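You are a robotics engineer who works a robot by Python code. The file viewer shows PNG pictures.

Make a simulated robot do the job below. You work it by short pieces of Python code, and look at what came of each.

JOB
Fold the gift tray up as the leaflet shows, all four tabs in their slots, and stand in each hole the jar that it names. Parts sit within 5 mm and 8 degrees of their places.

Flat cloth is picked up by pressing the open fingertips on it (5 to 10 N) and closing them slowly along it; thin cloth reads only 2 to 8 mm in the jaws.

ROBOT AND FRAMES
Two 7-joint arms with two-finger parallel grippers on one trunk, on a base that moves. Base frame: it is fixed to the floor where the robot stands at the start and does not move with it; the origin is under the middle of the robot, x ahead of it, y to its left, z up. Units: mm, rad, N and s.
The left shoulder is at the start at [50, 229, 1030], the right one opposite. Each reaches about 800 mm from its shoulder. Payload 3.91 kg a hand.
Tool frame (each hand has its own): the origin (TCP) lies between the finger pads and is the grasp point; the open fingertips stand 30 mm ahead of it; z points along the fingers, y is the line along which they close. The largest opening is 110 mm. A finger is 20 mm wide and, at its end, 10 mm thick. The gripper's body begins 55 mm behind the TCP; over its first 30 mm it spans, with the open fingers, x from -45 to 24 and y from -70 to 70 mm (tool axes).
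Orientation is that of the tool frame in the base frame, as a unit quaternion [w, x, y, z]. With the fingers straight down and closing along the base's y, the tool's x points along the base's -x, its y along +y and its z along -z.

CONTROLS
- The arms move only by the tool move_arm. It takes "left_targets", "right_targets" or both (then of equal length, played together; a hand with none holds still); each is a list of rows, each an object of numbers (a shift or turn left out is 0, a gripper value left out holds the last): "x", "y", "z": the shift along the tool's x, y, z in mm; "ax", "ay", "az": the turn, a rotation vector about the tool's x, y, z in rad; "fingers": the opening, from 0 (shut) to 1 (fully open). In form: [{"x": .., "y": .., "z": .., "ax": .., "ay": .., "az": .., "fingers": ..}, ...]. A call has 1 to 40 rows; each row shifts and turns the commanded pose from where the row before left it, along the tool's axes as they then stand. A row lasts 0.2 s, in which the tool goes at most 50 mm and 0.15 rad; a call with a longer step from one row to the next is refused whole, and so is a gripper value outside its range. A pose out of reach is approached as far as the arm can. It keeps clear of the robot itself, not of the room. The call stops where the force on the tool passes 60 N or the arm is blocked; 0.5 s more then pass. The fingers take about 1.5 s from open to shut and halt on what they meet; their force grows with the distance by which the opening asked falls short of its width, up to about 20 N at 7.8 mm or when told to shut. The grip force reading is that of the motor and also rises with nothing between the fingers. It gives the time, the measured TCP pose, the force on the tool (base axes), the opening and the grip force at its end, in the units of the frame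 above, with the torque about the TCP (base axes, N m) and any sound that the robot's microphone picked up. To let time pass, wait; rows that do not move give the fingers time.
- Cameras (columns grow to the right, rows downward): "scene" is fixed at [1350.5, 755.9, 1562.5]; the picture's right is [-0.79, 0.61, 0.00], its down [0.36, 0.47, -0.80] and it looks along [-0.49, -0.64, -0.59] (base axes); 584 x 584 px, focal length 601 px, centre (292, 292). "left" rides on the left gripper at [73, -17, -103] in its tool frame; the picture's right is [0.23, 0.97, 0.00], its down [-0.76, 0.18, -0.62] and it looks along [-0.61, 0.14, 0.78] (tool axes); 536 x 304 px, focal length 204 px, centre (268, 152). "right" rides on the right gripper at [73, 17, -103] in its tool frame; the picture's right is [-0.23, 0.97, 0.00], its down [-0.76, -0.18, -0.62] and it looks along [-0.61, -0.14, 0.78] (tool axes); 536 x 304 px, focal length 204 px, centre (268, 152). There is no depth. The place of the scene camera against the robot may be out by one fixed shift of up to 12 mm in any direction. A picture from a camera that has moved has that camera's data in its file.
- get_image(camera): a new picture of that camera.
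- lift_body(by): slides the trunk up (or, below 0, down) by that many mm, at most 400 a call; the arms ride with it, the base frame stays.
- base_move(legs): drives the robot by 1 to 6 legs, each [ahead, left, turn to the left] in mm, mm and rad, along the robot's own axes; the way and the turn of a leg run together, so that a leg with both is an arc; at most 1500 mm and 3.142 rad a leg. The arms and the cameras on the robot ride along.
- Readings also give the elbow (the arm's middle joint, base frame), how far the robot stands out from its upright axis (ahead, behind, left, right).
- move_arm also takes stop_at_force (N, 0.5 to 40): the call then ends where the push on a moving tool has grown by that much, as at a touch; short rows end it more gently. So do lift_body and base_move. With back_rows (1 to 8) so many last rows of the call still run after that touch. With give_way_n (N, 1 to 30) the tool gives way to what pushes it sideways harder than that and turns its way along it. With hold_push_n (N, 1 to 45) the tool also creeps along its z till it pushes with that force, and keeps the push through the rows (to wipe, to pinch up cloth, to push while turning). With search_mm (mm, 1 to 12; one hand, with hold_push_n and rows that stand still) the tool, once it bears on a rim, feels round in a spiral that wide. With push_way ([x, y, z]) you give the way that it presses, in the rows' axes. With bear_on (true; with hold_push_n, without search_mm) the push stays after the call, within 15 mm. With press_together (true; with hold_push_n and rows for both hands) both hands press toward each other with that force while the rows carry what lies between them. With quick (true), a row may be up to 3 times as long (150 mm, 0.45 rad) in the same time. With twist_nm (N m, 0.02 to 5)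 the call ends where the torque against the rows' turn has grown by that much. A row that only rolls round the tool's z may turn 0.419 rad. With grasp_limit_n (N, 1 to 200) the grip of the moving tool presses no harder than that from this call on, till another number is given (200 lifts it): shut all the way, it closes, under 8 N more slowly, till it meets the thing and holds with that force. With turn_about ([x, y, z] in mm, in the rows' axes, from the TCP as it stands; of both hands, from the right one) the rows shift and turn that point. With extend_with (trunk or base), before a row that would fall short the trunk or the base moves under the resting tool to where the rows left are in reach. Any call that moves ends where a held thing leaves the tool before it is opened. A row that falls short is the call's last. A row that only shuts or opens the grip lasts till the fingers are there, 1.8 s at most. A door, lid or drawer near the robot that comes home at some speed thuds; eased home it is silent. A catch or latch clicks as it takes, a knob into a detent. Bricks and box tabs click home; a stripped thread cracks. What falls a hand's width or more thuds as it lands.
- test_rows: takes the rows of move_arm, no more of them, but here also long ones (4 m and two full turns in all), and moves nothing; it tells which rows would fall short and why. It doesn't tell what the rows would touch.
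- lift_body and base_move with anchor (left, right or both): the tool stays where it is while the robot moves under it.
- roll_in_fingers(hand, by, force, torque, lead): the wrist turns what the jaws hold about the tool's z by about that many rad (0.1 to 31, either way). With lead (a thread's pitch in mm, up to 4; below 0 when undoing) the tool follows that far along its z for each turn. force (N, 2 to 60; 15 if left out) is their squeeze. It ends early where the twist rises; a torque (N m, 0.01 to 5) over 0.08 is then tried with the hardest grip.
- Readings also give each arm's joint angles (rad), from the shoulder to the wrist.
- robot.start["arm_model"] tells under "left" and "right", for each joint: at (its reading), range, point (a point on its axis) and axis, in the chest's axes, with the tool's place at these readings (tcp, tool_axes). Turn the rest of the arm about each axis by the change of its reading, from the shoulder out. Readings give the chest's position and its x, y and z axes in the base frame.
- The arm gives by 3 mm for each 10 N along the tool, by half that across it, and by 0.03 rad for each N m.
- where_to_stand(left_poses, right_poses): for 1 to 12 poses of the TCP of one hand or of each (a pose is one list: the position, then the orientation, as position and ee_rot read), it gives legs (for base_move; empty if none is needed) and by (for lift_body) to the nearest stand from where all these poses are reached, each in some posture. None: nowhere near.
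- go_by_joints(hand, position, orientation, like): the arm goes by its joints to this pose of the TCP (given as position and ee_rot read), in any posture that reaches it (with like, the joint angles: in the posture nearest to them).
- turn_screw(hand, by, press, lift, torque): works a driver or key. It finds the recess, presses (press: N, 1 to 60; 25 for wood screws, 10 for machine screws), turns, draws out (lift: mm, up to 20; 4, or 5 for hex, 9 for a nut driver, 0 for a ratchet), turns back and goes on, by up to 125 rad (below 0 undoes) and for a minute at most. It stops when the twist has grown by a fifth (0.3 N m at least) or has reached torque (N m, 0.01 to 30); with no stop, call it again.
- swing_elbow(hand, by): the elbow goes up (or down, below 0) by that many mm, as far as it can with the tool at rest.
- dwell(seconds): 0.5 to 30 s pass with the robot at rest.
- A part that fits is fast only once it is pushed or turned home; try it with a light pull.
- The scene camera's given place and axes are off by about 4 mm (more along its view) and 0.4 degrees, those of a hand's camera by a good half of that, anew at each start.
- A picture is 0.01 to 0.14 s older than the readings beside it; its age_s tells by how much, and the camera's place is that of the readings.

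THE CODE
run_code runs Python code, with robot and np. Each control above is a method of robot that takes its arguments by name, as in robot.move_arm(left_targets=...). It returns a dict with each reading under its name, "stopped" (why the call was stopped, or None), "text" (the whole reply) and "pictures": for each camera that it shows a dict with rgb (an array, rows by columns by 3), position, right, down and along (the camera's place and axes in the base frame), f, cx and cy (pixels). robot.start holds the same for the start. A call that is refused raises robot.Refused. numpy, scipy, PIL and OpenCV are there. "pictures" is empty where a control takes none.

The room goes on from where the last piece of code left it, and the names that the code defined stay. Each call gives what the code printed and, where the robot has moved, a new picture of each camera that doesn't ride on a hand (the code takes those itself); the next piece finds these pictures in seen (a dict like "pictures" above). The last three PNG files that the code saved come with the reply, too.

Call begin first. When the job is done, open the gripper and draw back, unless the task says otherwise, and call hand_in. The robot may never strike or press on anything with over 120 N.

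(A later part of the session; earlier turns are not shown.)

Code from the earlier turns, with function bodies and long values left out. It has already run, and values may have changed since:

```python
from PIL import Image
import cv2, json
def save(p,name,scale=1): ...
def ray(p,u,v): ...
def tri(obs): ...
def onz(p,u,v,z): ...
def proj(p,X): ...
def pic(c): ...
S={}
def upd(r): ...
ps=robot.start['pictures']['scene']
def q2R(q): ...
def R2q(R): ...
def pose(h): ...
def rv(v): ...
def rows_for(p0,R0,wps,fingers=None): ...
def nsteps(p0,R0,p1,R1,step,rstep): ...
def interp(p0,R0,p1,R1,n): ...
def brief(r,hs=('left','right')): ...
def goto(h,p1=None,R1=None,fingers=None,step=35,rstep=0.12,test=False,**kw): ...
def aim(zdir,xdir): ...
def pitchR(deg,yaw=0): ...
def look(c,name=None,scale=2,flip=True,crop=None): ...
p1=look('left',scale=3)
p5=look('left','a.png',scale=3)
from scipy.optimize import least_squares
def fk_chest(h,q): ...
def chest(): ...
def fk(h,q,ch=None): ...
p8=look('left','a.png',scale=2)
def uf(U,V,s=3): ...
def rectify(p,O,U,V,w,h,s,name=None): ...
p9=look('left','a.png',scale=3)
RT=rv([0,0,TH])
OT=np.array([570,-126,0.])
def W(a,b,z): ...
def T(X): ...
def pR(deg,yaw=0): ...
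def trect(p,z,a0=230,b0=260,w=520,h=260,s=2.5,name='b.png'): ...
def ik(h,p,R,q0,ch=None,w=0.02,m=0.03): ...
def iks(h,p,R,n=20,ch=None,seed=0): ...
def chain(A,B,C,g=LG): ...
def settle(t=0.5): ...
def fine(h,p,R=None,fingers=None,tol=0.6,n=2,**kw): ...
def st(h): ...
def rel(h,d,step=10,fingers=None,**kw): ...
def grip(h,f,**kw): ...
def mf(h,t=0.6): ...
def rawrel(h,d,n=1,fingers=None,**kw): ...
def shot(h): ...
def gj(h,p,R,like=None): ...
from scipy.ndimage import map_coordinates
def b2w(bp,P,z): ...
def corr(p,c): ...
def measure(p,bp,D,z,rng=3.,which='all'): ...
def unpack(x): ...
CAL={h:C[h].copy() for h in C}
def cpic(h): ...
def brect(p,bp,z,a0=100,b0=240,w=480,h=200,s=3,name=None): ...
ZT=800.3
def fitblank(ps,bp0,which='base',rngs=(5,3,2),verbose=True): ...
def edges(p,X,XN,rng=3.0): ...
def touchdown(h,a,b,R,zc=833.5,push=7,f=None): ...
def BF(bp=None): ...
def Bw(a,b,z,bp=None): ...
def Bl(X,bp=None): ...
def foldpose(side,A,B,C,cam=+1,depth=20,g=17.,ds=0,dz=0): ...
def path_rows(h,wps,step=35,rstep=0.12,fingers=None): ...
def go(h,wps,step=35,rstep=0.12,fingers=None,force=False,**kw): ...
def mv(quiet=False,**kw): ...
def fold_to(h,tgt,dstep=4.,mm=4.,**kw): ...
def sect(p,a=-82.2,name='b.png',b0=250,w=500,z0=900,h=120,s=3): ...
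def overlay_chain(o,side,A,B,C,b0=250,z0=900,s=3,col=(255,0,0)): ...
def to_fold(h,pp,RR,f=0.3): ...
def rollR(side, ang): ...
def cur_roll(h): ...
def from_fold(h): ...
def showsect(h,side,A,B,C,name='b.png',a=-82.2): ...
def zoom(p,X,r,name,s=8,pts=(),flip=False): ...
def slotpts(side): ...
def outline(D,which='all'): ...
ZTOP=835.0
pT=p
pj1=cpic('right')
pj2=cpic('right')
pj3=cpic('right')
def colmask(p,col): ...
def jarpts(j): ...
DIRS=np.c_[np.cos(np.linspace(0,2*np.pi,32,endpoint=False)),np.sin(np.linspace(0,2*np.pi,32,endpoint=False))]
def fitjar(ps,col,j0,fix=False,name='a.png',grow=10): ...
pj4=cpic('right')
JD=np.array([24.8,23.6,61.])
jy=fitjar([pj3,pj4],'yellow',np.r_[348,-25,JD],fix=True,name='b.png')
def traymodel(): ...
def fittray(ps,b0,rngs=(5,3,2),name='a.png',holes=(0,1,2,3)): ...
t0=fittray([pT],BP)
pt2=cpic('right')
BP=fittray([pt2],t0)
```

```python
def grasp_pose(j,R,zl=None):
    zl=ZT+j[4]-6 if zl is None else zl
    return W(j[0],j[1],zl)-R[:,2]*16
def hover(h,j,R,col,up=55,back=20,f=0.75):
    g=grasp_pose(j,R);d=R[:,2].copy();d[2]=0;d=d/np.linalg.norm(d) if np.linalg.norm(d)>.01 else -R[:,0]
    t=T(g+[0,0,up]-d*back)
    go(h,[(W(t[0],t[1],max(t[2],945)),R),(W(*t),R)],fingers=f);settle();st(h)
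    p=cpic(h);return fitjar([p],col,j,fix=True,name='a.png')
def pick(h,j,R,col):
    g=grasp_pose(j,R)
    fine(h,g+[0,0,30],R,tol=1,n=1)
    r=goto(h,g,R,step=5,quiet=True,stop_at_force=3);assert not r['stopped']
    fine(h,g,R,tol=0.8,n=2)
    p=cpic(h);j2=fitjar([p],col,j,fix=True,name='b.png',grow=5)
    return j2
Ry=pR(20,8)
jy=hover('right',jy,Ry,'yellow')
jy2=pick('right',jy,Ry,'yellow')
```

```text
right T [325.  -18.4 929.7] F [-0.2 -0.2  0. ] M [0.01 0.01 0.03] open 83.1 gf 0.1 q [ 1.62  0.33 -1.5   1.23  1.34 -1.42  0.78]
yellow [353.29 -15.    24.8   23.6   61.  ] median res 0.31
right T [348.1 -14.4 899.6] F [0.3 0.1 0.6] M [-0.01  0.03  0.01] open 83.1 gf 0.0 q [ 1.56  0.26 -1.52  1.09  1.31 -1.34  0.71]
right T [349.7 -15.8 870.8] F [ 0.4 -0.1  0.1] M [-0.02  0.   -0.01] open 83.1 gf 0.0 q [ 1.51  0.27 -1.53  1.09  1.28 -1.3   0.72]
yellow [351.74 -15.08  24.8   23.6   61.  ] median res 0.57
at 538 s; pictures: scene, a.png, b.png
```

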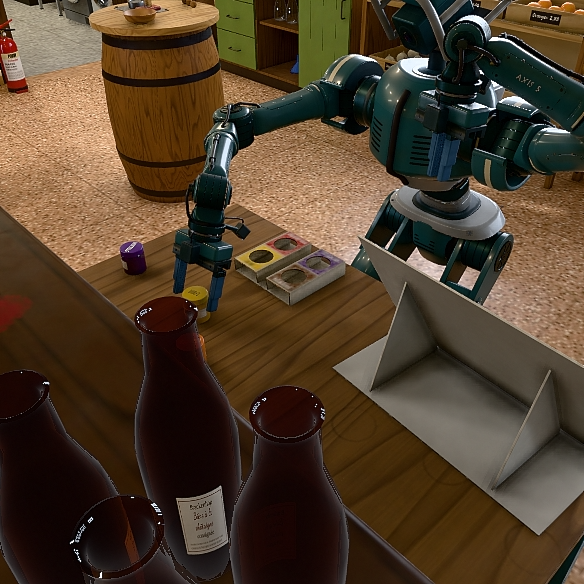

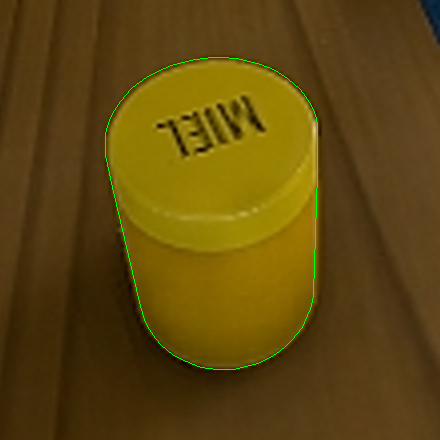

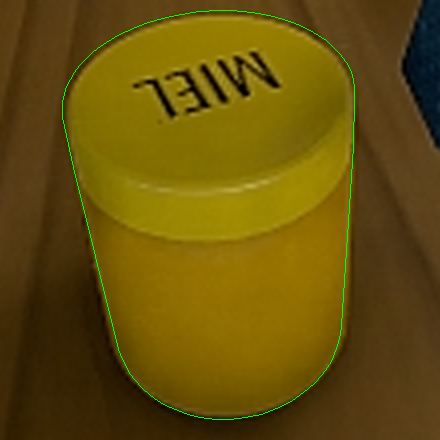

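```python
HELD={}
def take(h,j,col,lift=75):
    r=grip(h,0);settle();st(h)
    p=cpic(h);j2=fitjar([p],col,j,fix=True,name='b.png',grow=5)
    pt,Rt=pose(h)
    HELD.update(h=h,col=col,base=Rt.T@(W(j2[0],j2[1],ZT)-pt),up=Rt.T@np.array([0,0,1.]),img=p['rgb'].copy())
    print('base in tool',HELD['base'],'up',HELD['up'])
    r=rel(h,[0,0,12],step=4);r=rel(h,[0,0,lift-12],step=15);print('weight',mf(h))
def held_overlay(name='b.png',extra=()):
    h=HELD['h'];p=cpic(h);pt,Rt=pose(h)
    up=Rt@HELD['up'];e1=np.cross(up,Rt[:,1]);e1/=np.linalg.norm(e1);e2=np.cross(up,e1);c0=pt+Rt@HELD['base']
    t=np.linspace(0,2*np.pi,72,endpoint=False);c=np.outer(np.cos(t),e1)+np.outer(np.sin(t),e2)
    P=np.concatenate([c0+c*JD[0]+up*JD[2],c0+c*JD[0]+up*(JD[2]-11),c0+c*JD[1]+up*2,c0+c*(JD[1]-2)])
    im=cv2.resize(p['rgb'],None,fx=4,fy=4,interpolation=cv2.INTER_CUBIC)
    cv2.polylines(im,[cv2.convexHull((proj(p,P)*4).astype(np.int32))],True,(0,255,0),1)
    for X in extra: cv2.polylines(im,[(proj(p,X)*4).astype(np.int32)],True,(0,255,255),1)
    Image.fromarray(np.ascontiguousarray(im[0:760,500:1640][::-1,::-1])).save(name)
    print('jar base',Bl(c0),'tilt',np.degrees(np.arcsin((RT.T@up)[:2])))
    return p
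def holering(sa,sb):
    t=np.linspace(0,2*np.pi,48);return b2w(BP,np.c_[sa*36+26.7*np.cos(t),sb*52+26.7*np.sin(t)],ZTOP)
RINGS=lambda:[holering(a,b) for a in(1,-1) for b in(1,-1)]
def place_pose(sa,sb,z,yaw=0):
    # tool pose with the jar upright, base at height z, closing line along the tray's b
    u=HELD['up'];y=np.array([0,1.,0]);y=y-u*(y@u);y/=np.linalg.norm(y)
    Mt=np.stack([np.cross(y,u),y,u],1)
    R=BF()[1]@rv([0,0,np.radians(yaw)])@Mt.T
    return Bw(sa*36,sb*52,z)-R@HELD['base'],R
take('right',jy2,'yellow')
pp,RR=place_pose(1,-1,875)
r=go('right',[(pp,RR)],step=25);fine('right',*place_pose(1,-1,845),n=2)
p=held_overlay('a.png',RINGS())
t1=fittray([p],BP,holes=(2,3),name=None)
```

```text
right T [349.7 -15.9 870.5] F [ 0.7 -0.1  0.7] M [ 0.04 -0.02  0.02] open 49.0 gf 19.9 q [ 1.5   0.27 -1.53  1.09  1.28 -1.3   0.71]
yellow [352.57 -15.51  24.8   23.6   61.  ] median res 0.51
base in tool [21.12  0.03 67.01] up [-0.34 -0.   -0.94]
weight [-0.08 -0.25 -1.64]
right T [147.7 -52.8 915.6] F [ 0.2 -1.2 -2. ] M [-0.01  0.04  0.02] open 49.0 gf 20.4 q [ 1.56  0.66 -1.48  2.08  1.26 -1.6   1.42]
jar base [ 36.24 -51.16 845.42] tilt [-0.33  0.1 ]
tray [128.66 -11.97] -13.8 n 7 med 0.27
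at 548 s; pictures: scene, b.png, a.png
```

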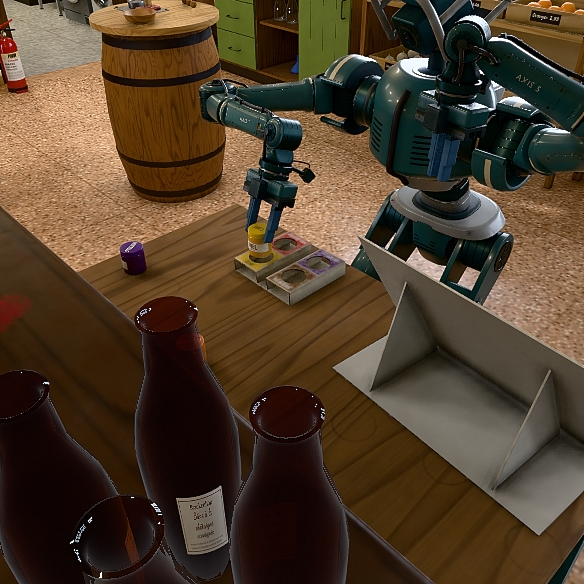

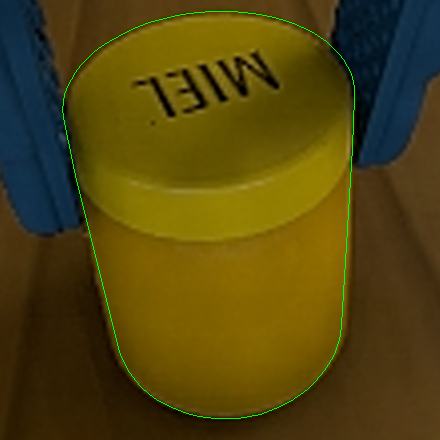

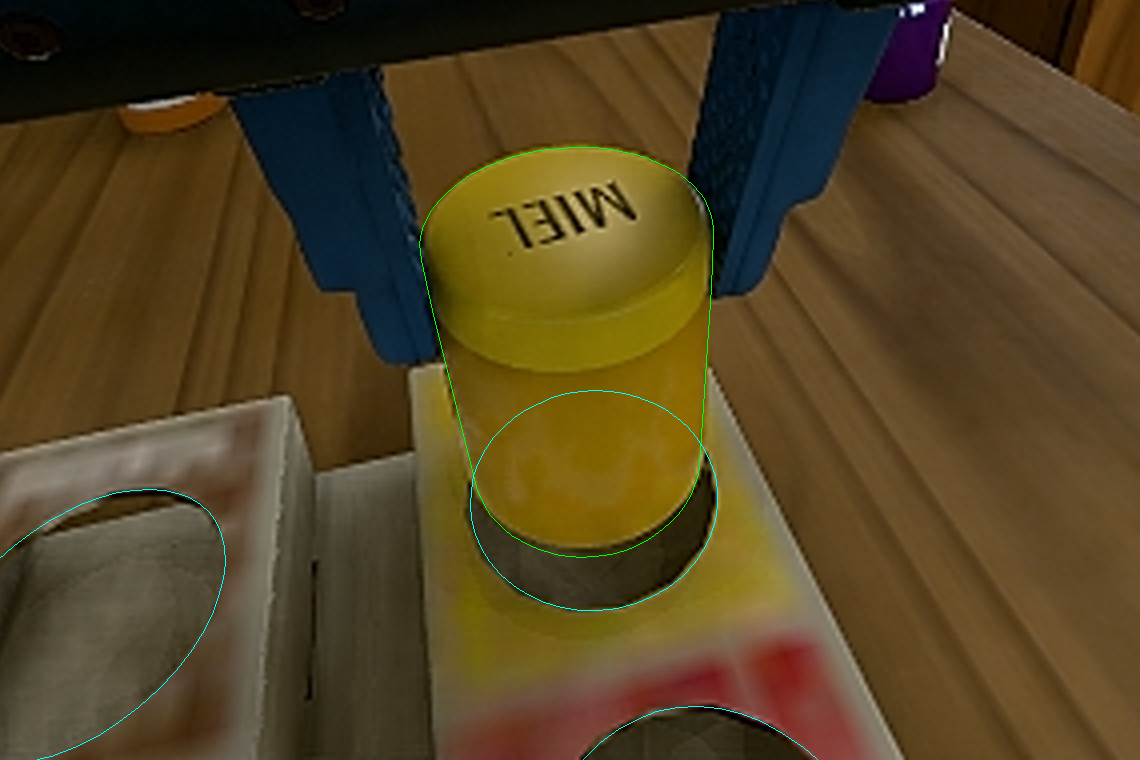

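```python
def lower(sa,sb,off=(0,0),yaw=0):
    h=HELD['h'];o=BF()[1]@np.array([off[0],off[1],0.])
    pp,RR=place_pose(sa,sb,840,yaw);fine(h,pp+o,RR,n=2)
    pp,RR=place_pose(sa,sb,820,yaw);r=goto(h,pp+o,RR,step=2,quiet=True,stop_at_force=2.5)
    print(mf(h));held_overlay('a.png',RINGS())
    if r['stopped']: return False
    pp,RR=place_pose(sa,sb,800,yaw);r=goto(h,pp+o*.5,RR,step=1.5,quiet=True,stop_at_force=2.5)
    print(mf(h));held_overlay('b.png',RINGS());return True
ok=lower(1,-1,off=(-1.8,-0.3))
```

```text
right T [145.2 -53.8 910.9] F [ 0.7 -0.3 -2.2] M [ 0.02  0.02 -0.02] open 49.0 gf 20.0 q [ 1.55  0.67 -1.49  2.09  1.25 -1.59  1.41]
STOPPED: stopped in row 7 (right hand): the force on the tool changed by as much as was asked; the commanded pose now l
[ 0.08 -0.16 -2.02]
jar base [ 32.12 -53.88 832.21] tilt [-0.22 -0.06]
at 553 s; pictures: scene, a.png
```

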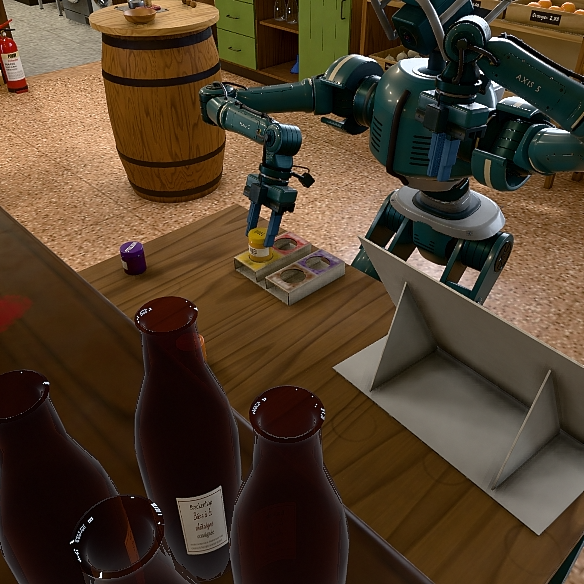

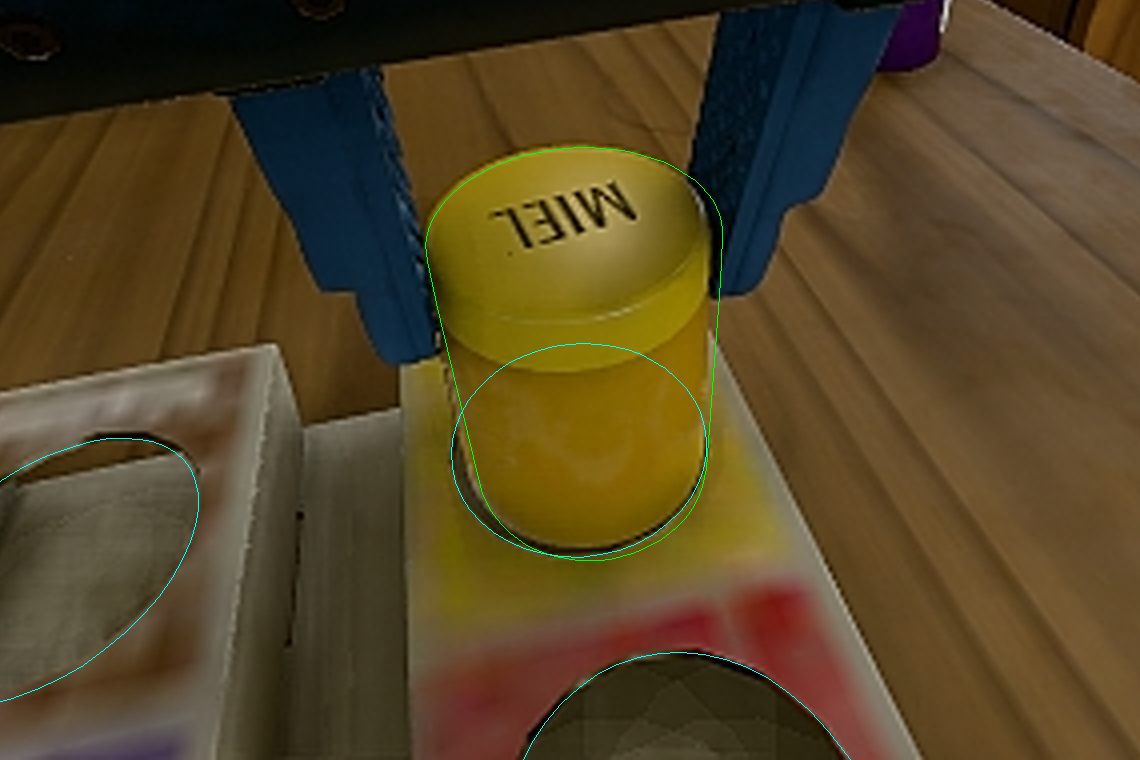

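```python
r=rawrel('right',[1.8,1.8,2.5],n=3);settle()
held_overlay('c.png',RINGS())
r=rawrel('right',[0,0,-14],n=10,stop_at_force=2.5);print(mf('right'))
held_overlay('a.png',RINGS())
```

```text
jar base [ 33.35 -53.6  832.61] tilt [-0.22 -0.06]
[-0.44 -0.06 -2.19]
jar base [ 34.38 -52.29 820.51] tilt [-0.22 -0.06]
at 557 s; pictures: scene, c.png, a.png
```

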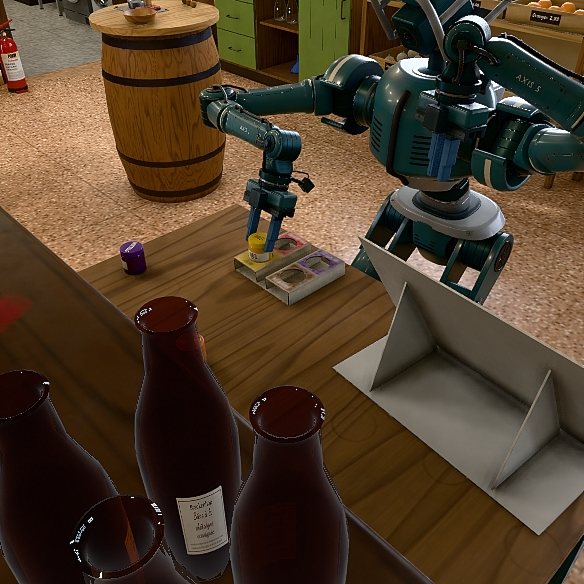

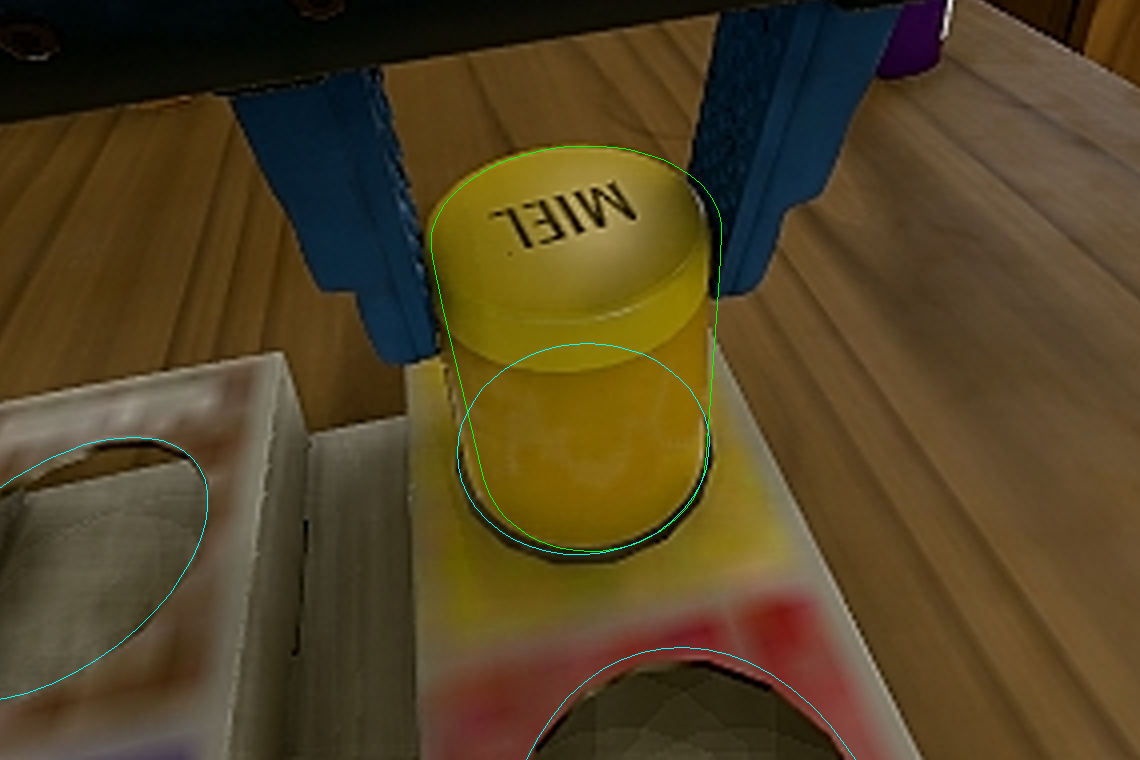

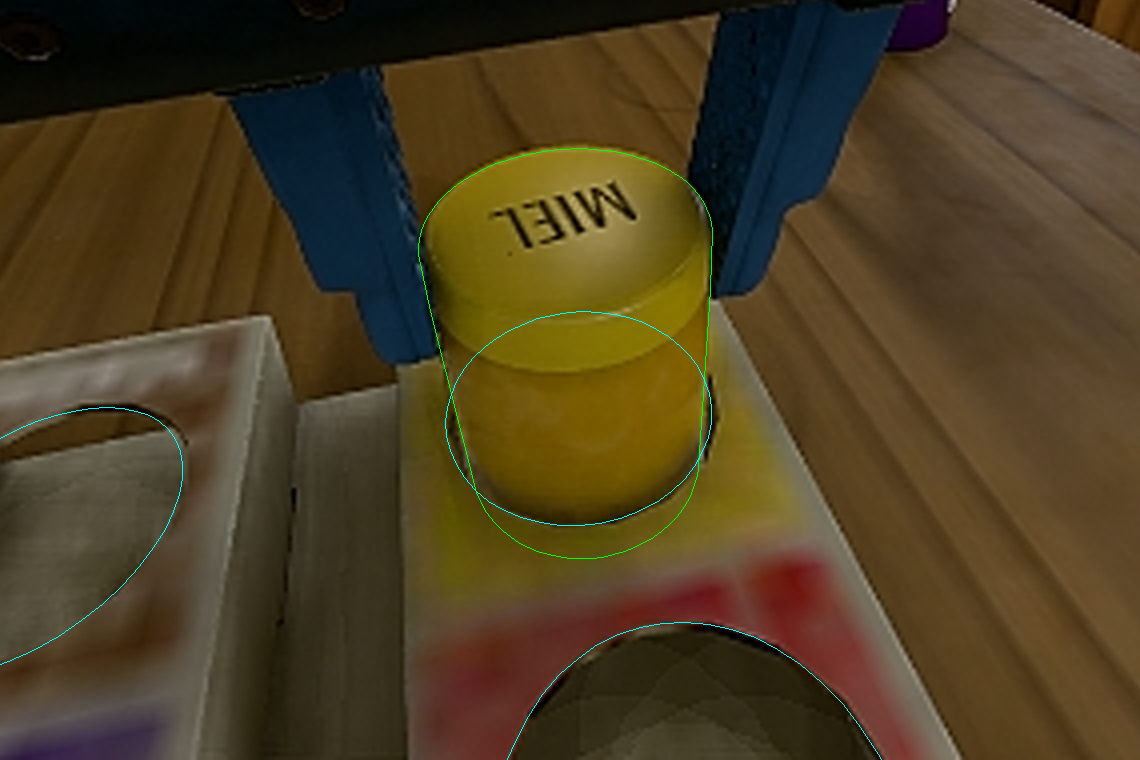

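```python
def release(h):
    r=grip(h,0.56);settle()
    r=rel(h,[0,0,25],step=5,stop_at_force=3);r=rel(h,[0,0,45],step=15);st(h)
r=rawrel('right',[1,0,-21],n=14,stop_at_force=3);print(mf('right'))
held_overlay('a.png',RINGS())
r=rawrel('right',[0,0,-1],n=2);print(mf('right'))
release('right')
look('right','b.png',2)
```

```text
STOPPED: stopped in row 14 (right hand): the force on the tool changed by as much as was asked; the commanded pose now 
[ 0.16 -0.23  0.34]
jar base [ 36.29 -52.27 802.11] tilt [-0.22 -0.06]
[ 1.03 -0.91  2.86]
right T [145.4 -51.2 942.1] F [-0.5  0.2 -1.1] M [-0.01  0.02 -0.02] open 61.7 gf 0.1 q [ 1.59  0.66 -1.42  2.08  1.31 -1.66  1.4 ]
at 567 s; pictures: scene, a.png, b.png
```

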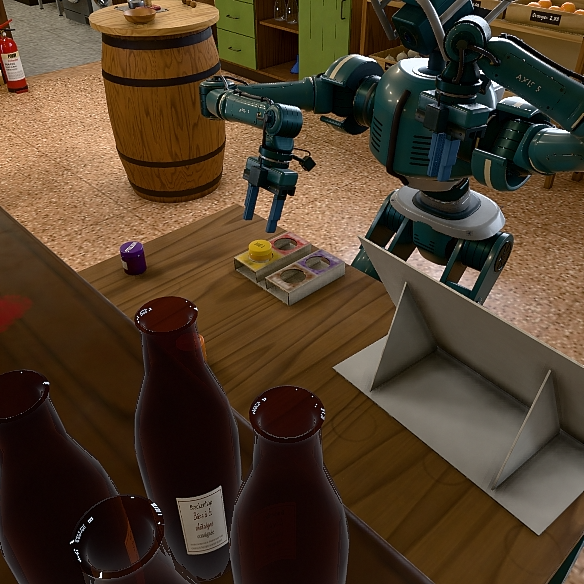

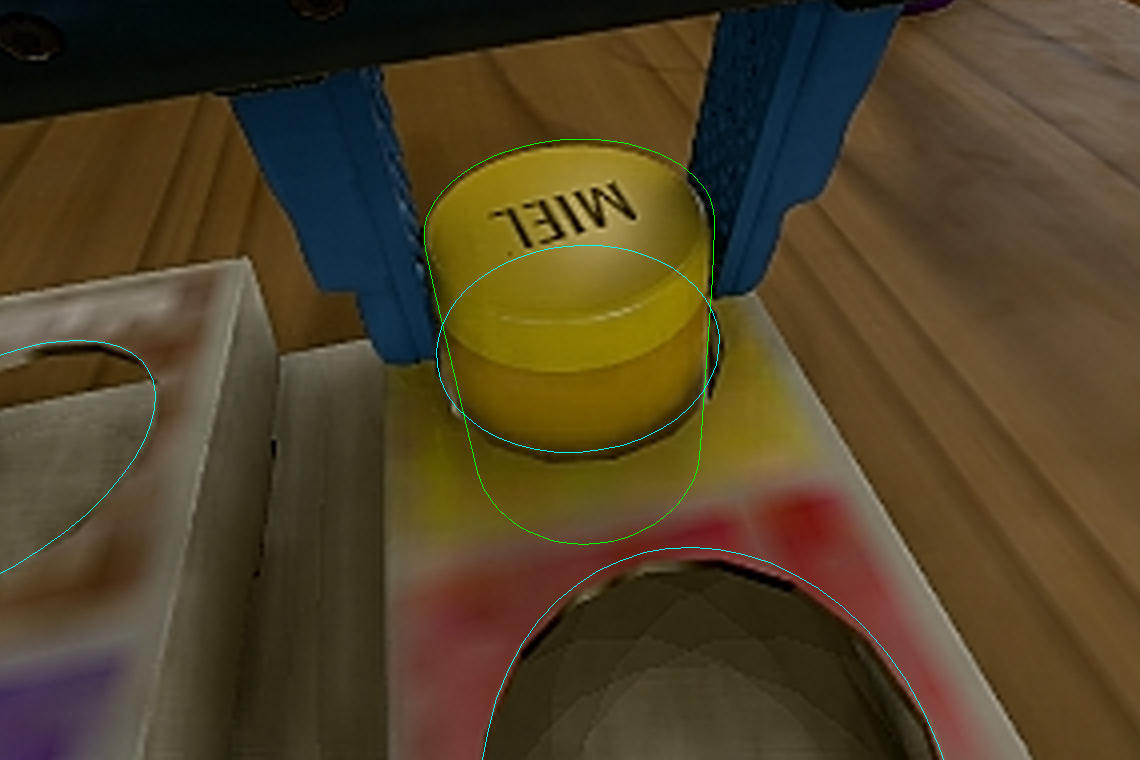

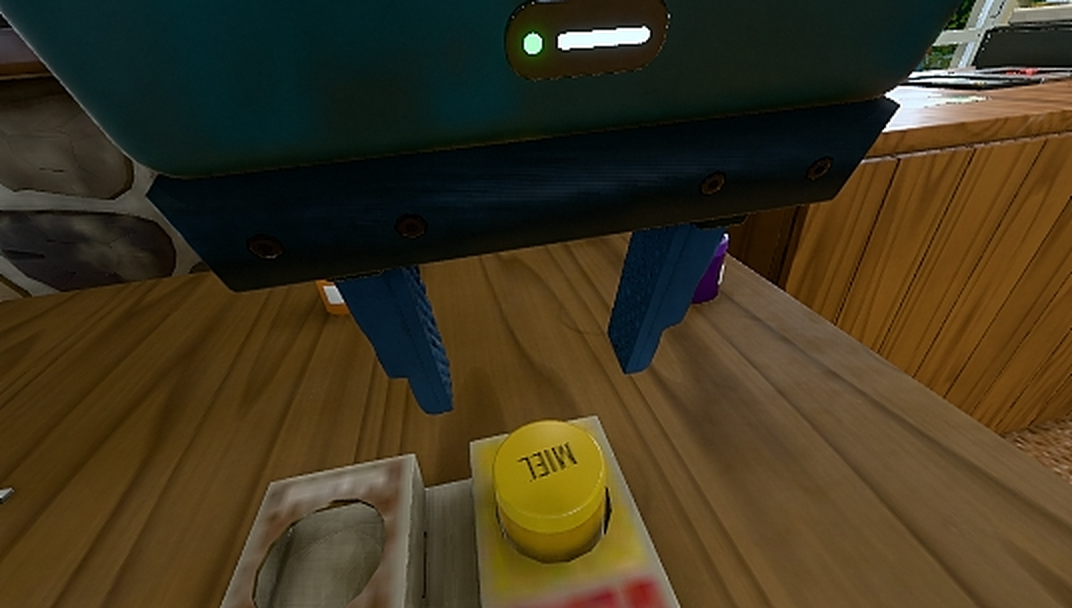

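```python
Rp=pR(20,-5)
r=go('right',[(W(270,-230,960),Rp)],fingers=0.75);settle()
p=cpic('right');jp=fitjar([p],'purple',np.r_[355,-250,JD],fix=True,name='b.png',grow=20)
jp=hover('right',jp,Rp,'purple')
look('right','c.png',2)
```

```text
purple [ 351.85 -245.92   24.8    23.6    61.  ] median res 0.87
right T [ 327.3 -246.7  928.3] F [-0.4  0.3  0.1] M [ 0.01 -0.02 -0.04] open 82.1 gf 0.0 q [ 1.53  0.79 -1.4   1.32  1.3  -1.42  0.63]
purple [ 352.27 -244.9    24.8    23.6    61.  ] median res 1.19
at 571 s; pictures: scene, b.png, a.png, c.png
```

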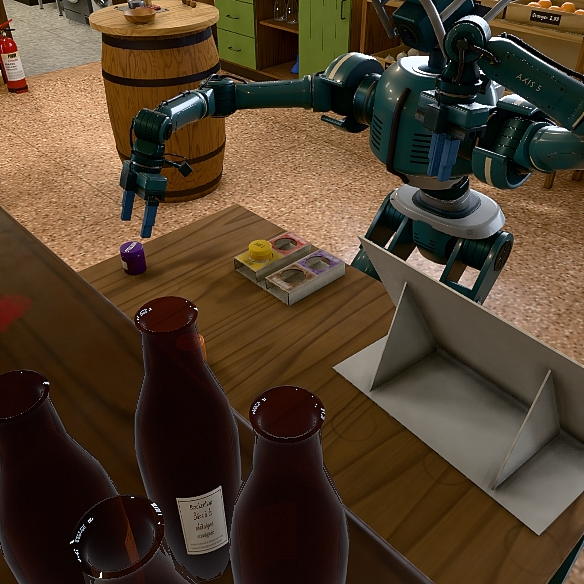

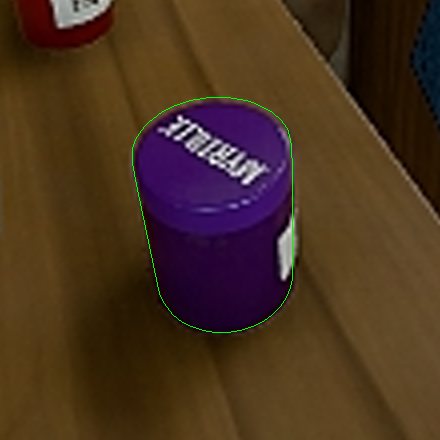

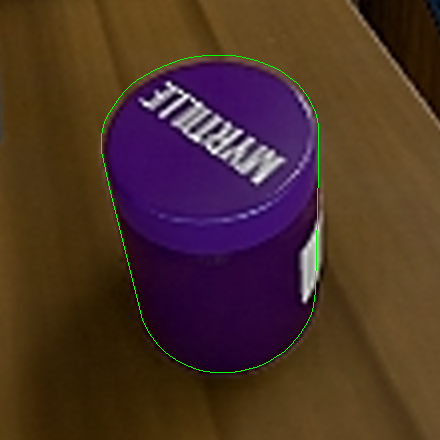

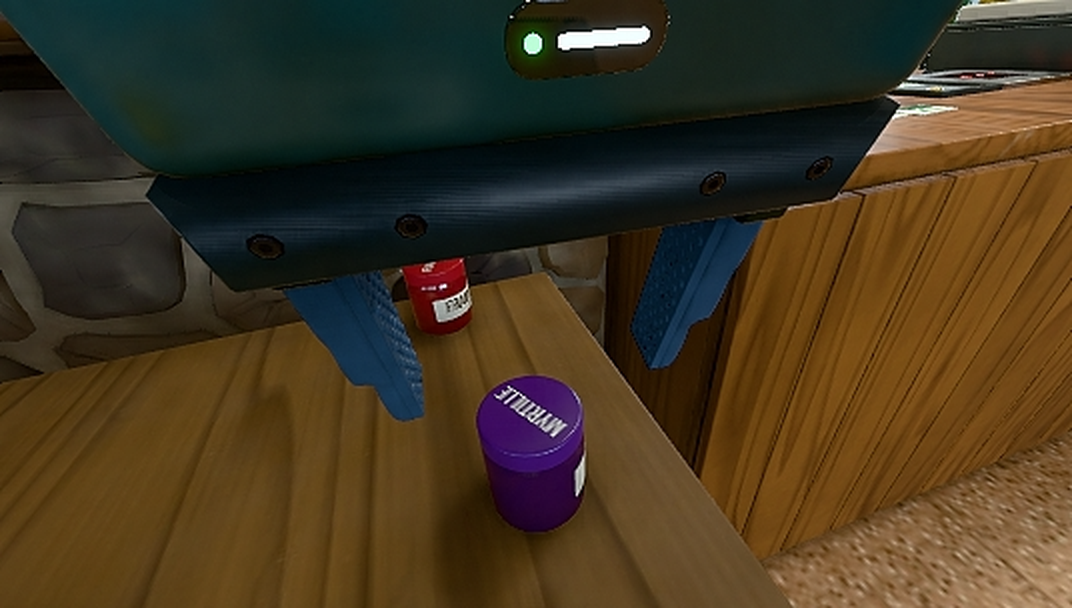

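```python
def camM(p): return np.stack([p['right'],p['down'],p['along']],1)
def take(h,j,col,lift=85):
    r=grip(h,0);settle();st(h)
    p=cpic(h);j2=fitjar([p],col,j,fix=True,name='b.png',grow=5)
    pt,Rt=pose(h);X=W(j2[0],j2[1],ZT)
    HELD.update(h=h,col=col,base=Rt.T@(X-pt),up=Rt.T@np.array([0,0,1.]),cbase=camM(p).T@(X-p['position']),img=p['rgb'].copy())
    print('base in tool',HELD['base'],'up',HELD['up'],'cam',HELD['cbase'])
    r=rel(h,[0,0,12],step=4);r=rel(h,[0,0,lift-12],step=15);print('weight',mf(h))
def hole_err(sa,sb,name='a.png',vis=None):
    # jar base minus hole centre, both from one picture; tray heading kept
    h=HELD['h'];p=cpic(h);X=p['position']+camM(p)@HELD['cbase']
    t=np.linspace(0,2*np.pi,48,endpoint=False);N=np.c_[np.cos(t),np.sin(t)];b=BP.copy()
    c=np.c_[np.cos(t),np.sin(t),0*t];J=np.concatenate([X+c*25.5,X+c*25.5+[0,0,61]])
    hull=cv2.convexHull(proj(p,J).astype(np.float32))
    hs=vis or [(sa,sb)];P=np.concatenate([N*26.6+[a*36,bb*52] for a,bb in hs]);NN=np.concatenate([N]*len(hs))
    for rng in(4,2.5,1.5):
        uv=proj(p,b2w(b,P,ZTOP));tt=proj(p,b2w(b,P+np.c_[-NN[:,1],NN[:,0]]*.5,ZTOP))-uv;tt/=np.linalg.norm(tt,axis=1)[:,None]
        n=np.c_[-tt[:,1],tt[:,0]];n*=np.sign(((proj(p,b2w(b,P+NN*.5,ZTOP))-uv)*n).sum(1))[:,None]
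        ds=np.arange(-rng-2,rng+2.01,.25);pts=uv[:,None]+ds[None,:,None]*n[:,None]-.5
        ch=np.stack([map_coordinates(p['rgb'][...,i].astype(float),[pts[...,1],pts[...,0]],order=1) for i in range(3)],-1)
        g=np.linalg.norm(ch-ch[:,-3:].mean(1)[:,None],axis=2);gr=g[:,:-4]-g[:,4:];dm=ds[2:-2];gr[:,np.abs(dm)>rng]=0
        k=gr.argmax(1);i=np.arange(len(k))
        off=np.array([(gr[j,max(k[j]-3,0):k[j]+4].clip(0)@dm[max(k[j]-3,0):k[j]+4])/(gr[j,max(k[j]-3,0):k[j]+4].clip(0).sum()+1e-6) for j in i])
        free=np.array([cv2.pointPolygonTest(hull,(float(u[0]),float(u[1])),True)<-3 for u in uv])
        blue=((ch[...,2]>ch[...,0]+8)&(ch[...,1]>ch[...,0]+3)).any(1)
        ok=(gr[i,k]>8)&free&~blue&(uv[:,0]>5)&(uv[:,0]<531)&(uv[:,1]>5)&(uv[:,1]<190);uo=uv+off[:,None]*n
        s=least_squares(lambda x:np.r_[((proj(p,b2w(np.r_[x,b[2]],P,ZTOP)[ok])-uo[ok])*n[ok]).sum(1),(x-BP[:2])*.1],b[:2],loss='cauchy',f_scale=.5);b[:2]=s.x
    e=Bl(X,b)-[sa*36,sb*52,0]
    im=cv2.resize(p['rgb'],None,fx=4,fy=4,interpolation=cv2.INTER_CUBIC);im=(255*(im/255.)**.75).astype(np.uint8)
    for u in proj(p,b2w(b,P,ZTOP)): cv2.circle(im,(int(u[0]*4),int(u[1]*4)),1,(0,255,255),-1)
    for u in proj(p,np.concatenate([X+c*24.8,X+c*24.8+[0,0,61]])): cv2.circle(im,(int(u[0]*4),int(u[1]*4)),1,(0,255,0),-1)
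    Image.fromarray(np.ascontiguousarray(im[0:760,500:1640][::-1,::-1])).save(name)
    print('tray',b[:2],'n',ok.sum(),'jar-hole',e);return e
jp2=pick('right',jp,Rp,'purple')
take('right',jp2,'purple',lift=95)
pp,RR=place_pose(-1,1,890)
r=go('right',[(pp,RR)],step=25);settle()
e=hole_err(-1,1,'c.png',vis=[(-1,1),(-1,-1),(1,1)])
fine('right',*place_pose(-1,1,848),n=2)
e=hole_err(-1,1,vis=[(-1,1),(-1,-1),(1,1)])
```

```text
right T [ 347.9 -246.3  899.3] F [-0.7 -0.  -0.6] M [0.   0.02 0.05] open 82.1 gf 0.0 q [ 1.48  0.72 -1.4   1.2   1.28 -1.36  0.58]
right T [ 345.4 -245.3  870.7] F [-1.1 -0.3  0.3] M [-0.02  0.01  0.02] open 82.1 gf 0.0 q [ 1.43  0.73 -1.4   1.21  1.26 -1.3   0.59]
purple [ 352.93 -246.61   24.8    23.6    61.  ] median res 1.07
right T [ 345.6 -245.6  870.7] F [-0.2  0.4  0.2] M [-0.02 -0.01  0.02] open 49.2 gf 19.9 q [ 1.43  0.73 -1.4   1.21  1.26 -1.3   0.59]
purple [ 353.15 -246.41   24.8    23.6    61.  ] median res 1.07
base in tool [17.14 -0.33 68.7 ] up [-0.34  0.   -0.94] cam [ -3.31 -61.65 175.49]
weight [ 0.08 -0.17 -1.45]
tray [115.74  -1.47] n 81 jar-hole [  2.07   2.09 890.28]
right T [ 72.   50.5 919.2] F [-0.2  0.8 -2.4] M [0.   0.01 0.03] open 49.2 gf 19.6 q [ 1.61  0.31 -1.52  2.13  1.29 -1.69  1.81]
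tray [113.87   0.  ] n 70 jar-hole [  1.52  -0.68 847.37]
at 589 s; pictures: scene, b.png, c.png, a.png
```

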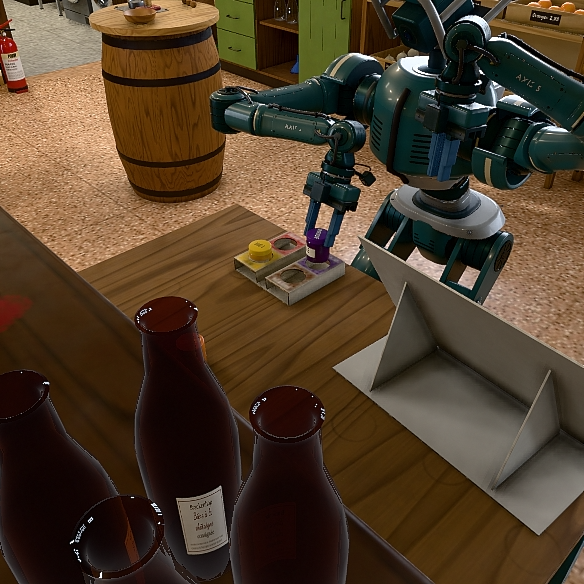

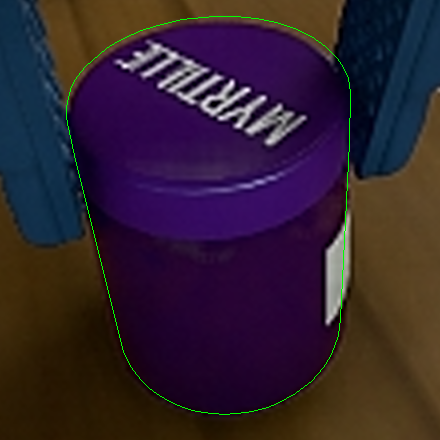

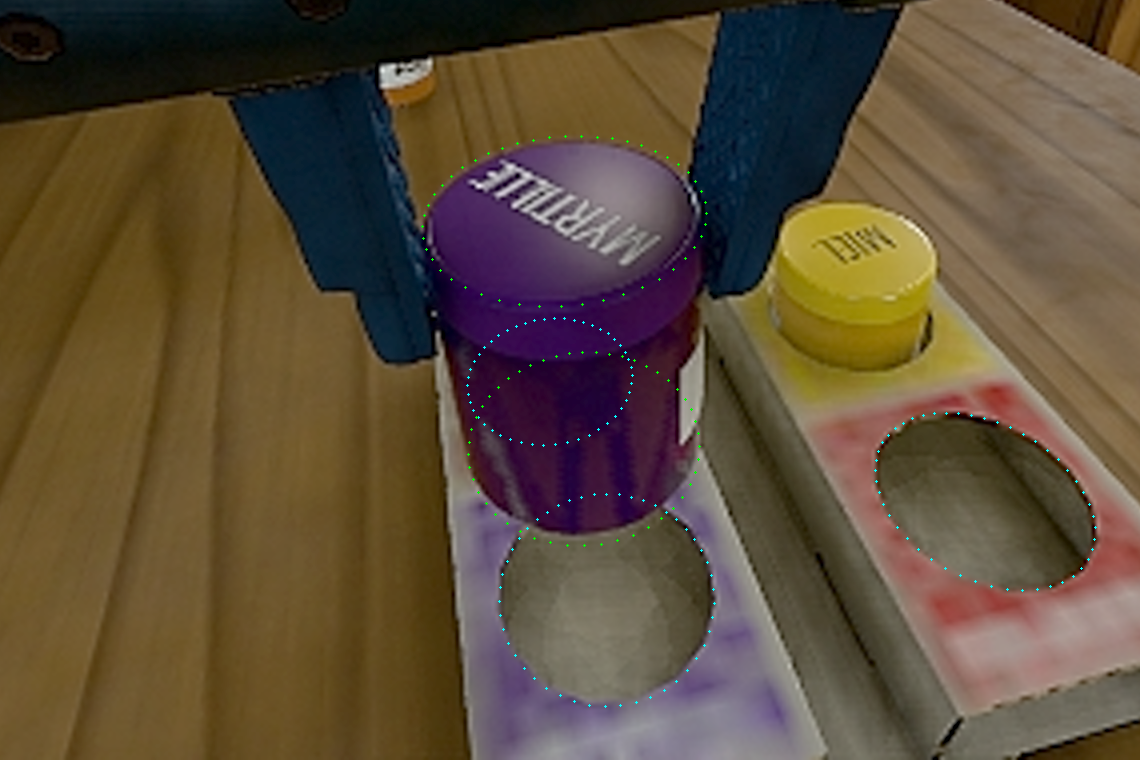

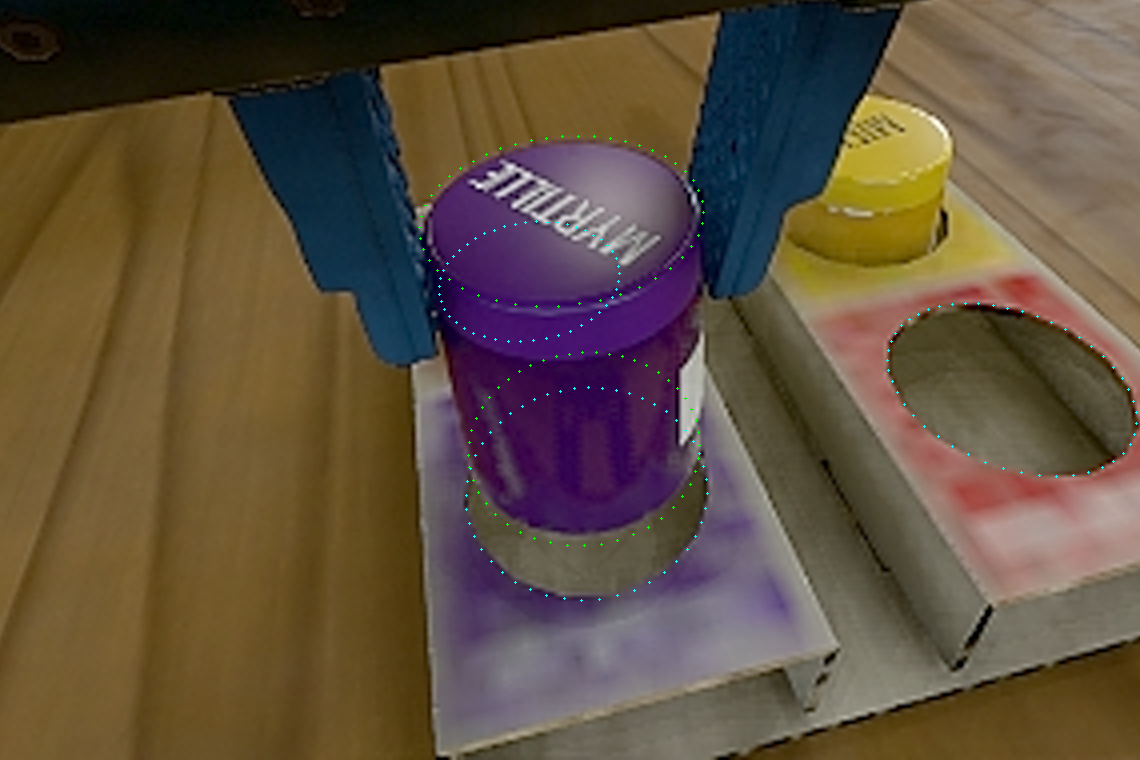

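```python
def insert(sa,sb,e,vis):
    h=HELD['h']
    r=rawrel(h,[-e[0],-e[1],838.5-e[2]],n=5,stop_at_force=2.5);settle()
    for i in range(2):
        e=hole_err(sa,sb,'c.png',vis)
        if np.hypot(e[0],e[1])<1.0:break
        r=rawrel(h,[-e[0]*.8,-e[1]*.8,0],n=2);settle()
    r=rawrel(h,[0,0,-18],n=12,stop_at_force=2.5);print(mf(h))
    held_overlay('a.png',RINGS())
    if r['stopped']: return False
    r=rawrel(h,[0,0,-22],n=15,stop_at_force=3);print(mf(h))
    held_overlay('b.png',RINGS());return True
ok=insert(-1,1,e,[(-1,1),(-1,-1)])
```

```text
tray [114.02  -0.38] n 63 jar-hole [  0.02  -2.03 837.81]
tray [114.16  -0.81] n 64 jar-hole [  0.37  -0.75 838.81]
[-0.21 -0.31 -1.71]
jar base [-36.19  51.85 821.82] tilt [-0.16  0.  ]
STOPPED: stopped in row 15 (right hand): the force on the tool changed by as much as was asked; the commanded pose now 
[-0.02  0.01 -1.1 ]
jar base [-35.87  50.44 802.91] tilt [-0.05 -0.12]
at 600 s; pictures: scene, c.png, a.png, b.png
```

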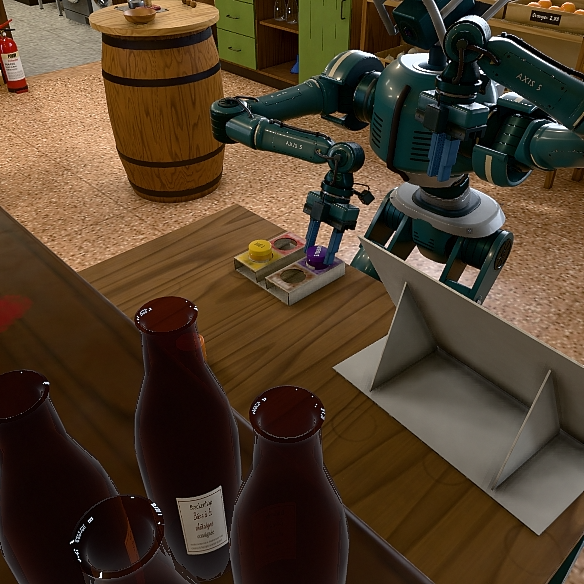

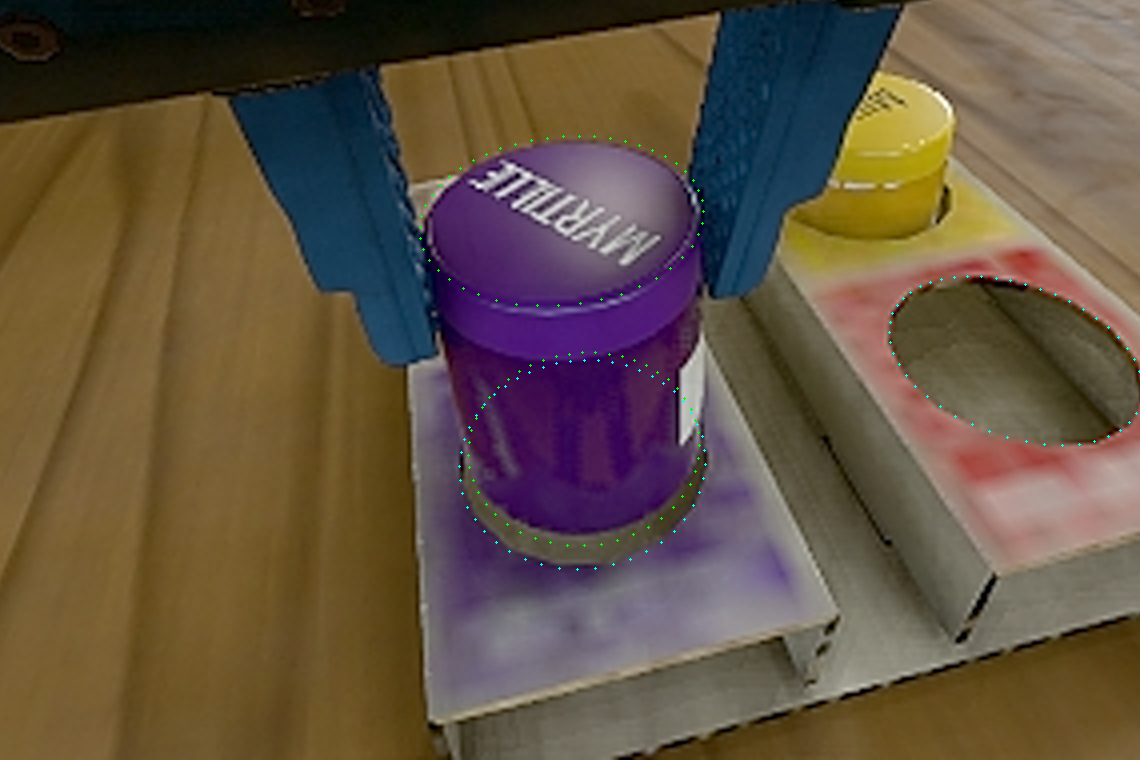

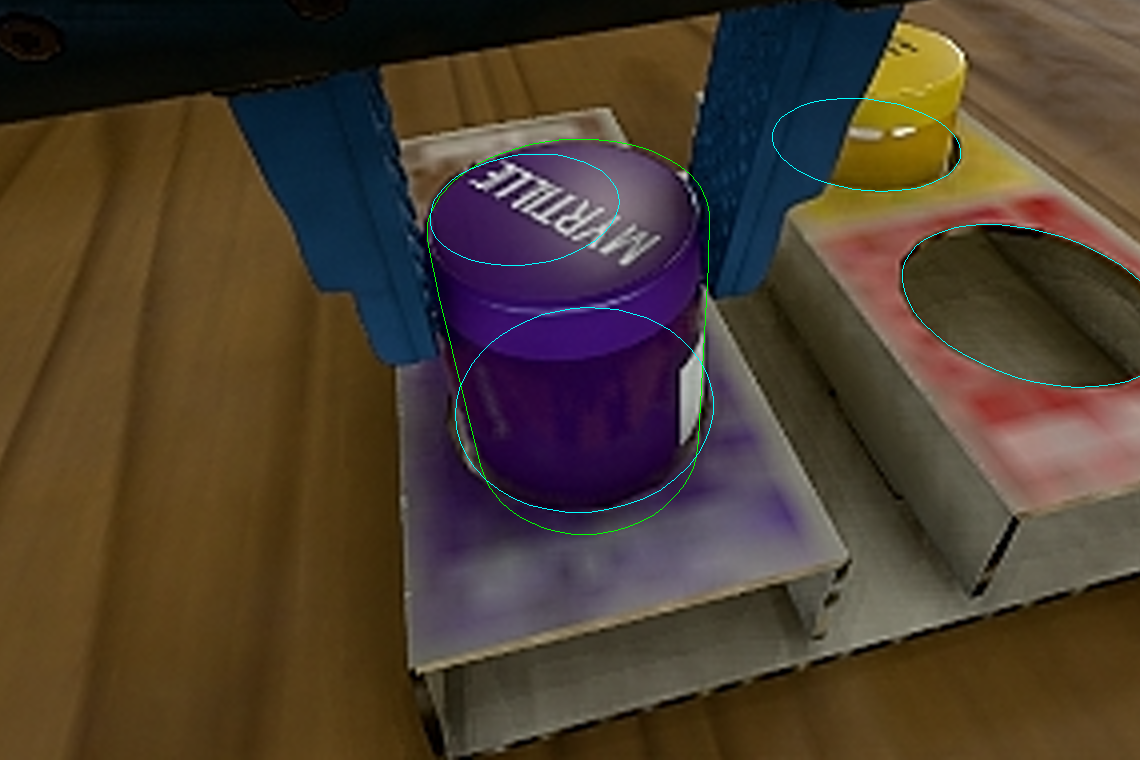

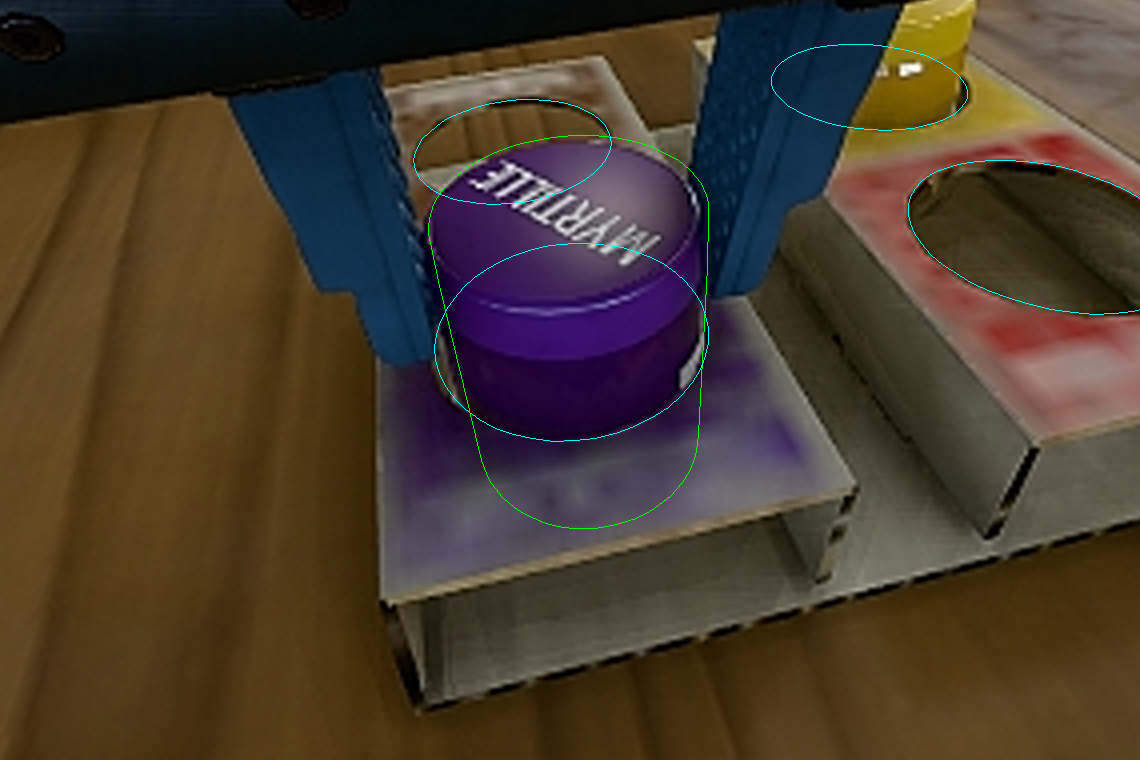

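```python
r=rawrel('right',[0,0.8,-1],n=2);print(mf('right'))
release('right')
def az_line(obs):
    A=[];B=[]
    for p,u,v in obs:
        o,d=ray(p,u,v);o=T(o);d=RT.T@d;n=np.array([d[2],-d[0]]);n/=np.linalg.norm(n);A.append(n);B.append(n@o[[0,2]])
    x=np.linalg.lstsq(np.array(A),np.array(B),rcond=None)[0];return x,np.array(A)@x-B
print('bar top edge',az_line([(ps,0,207),(ps,130,320),(ps,400,550),(p9,*uf(1600,484)),(p9,*uf(1320,436)),(p1,*uf(10,152)),(p1,*uf(280,186))]))
print('bar lower edge',az_line([(p9,*uf(1600,680)),(p9,*uf(800,425)),(p1,*uf(10,252)),(p1,*uf(380,303)),(p5,*uf(10,137)),(p5,*uf(280,168))]))
print('wall foot',T(onz(p8,*uf(20,98,2),0)),T(onz(p8,*uf(190,100,2),0)))
print('table far left corner',T(onz(corr(p9,CAL['left']),*uf(543,543),ZT)),T(onz(corr(p9,CAL['left']),*uf(385,620),ZT)))
print('brown',T(onz(corr(p9,CAL['left']),*uf(596,628),ZT)))
print('leaflet top corners',[T(onz(corr(p9,CAL['left']),*uf(*u),1058)) for u in((150,426),(503,735))])
```

```text
[ 0.4  -0.7   2.77]
right T [ 70.6  51.4 942. ] F [-0.2 -0.7  0.3] M [0.   0.01 0.  ] open 61.2 gf 0.1 q [ 1.62  0.3  -1.48  2.13  1.33 -1.73  1.81]
bar top edge (array([ 643.02, 1151.75]), array([ 0.44,  1.  , -0.92,  2.57, -4.04, -1.17,  2.84]))
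bar lower edge (array([ 678.64, 1026.59]), array([-6.56,  7.01, -2.58,  1.76,  0.96, -0.6 ]))
wall foot [ 809.07 2687.13    0.  ] [ 818.34 1906.74    0.  ]
table far left corner [590.6  723.76 800.3 ] [389.74 723.78 800.3 ]
brown [510.   541.03 800.3 ]
leaflet top corners [array([ 262. ,  714.9, 1058. ]), array([ 227.2 ,  281.89, 1058.  ])]
at 605 s; pictures: scene
```

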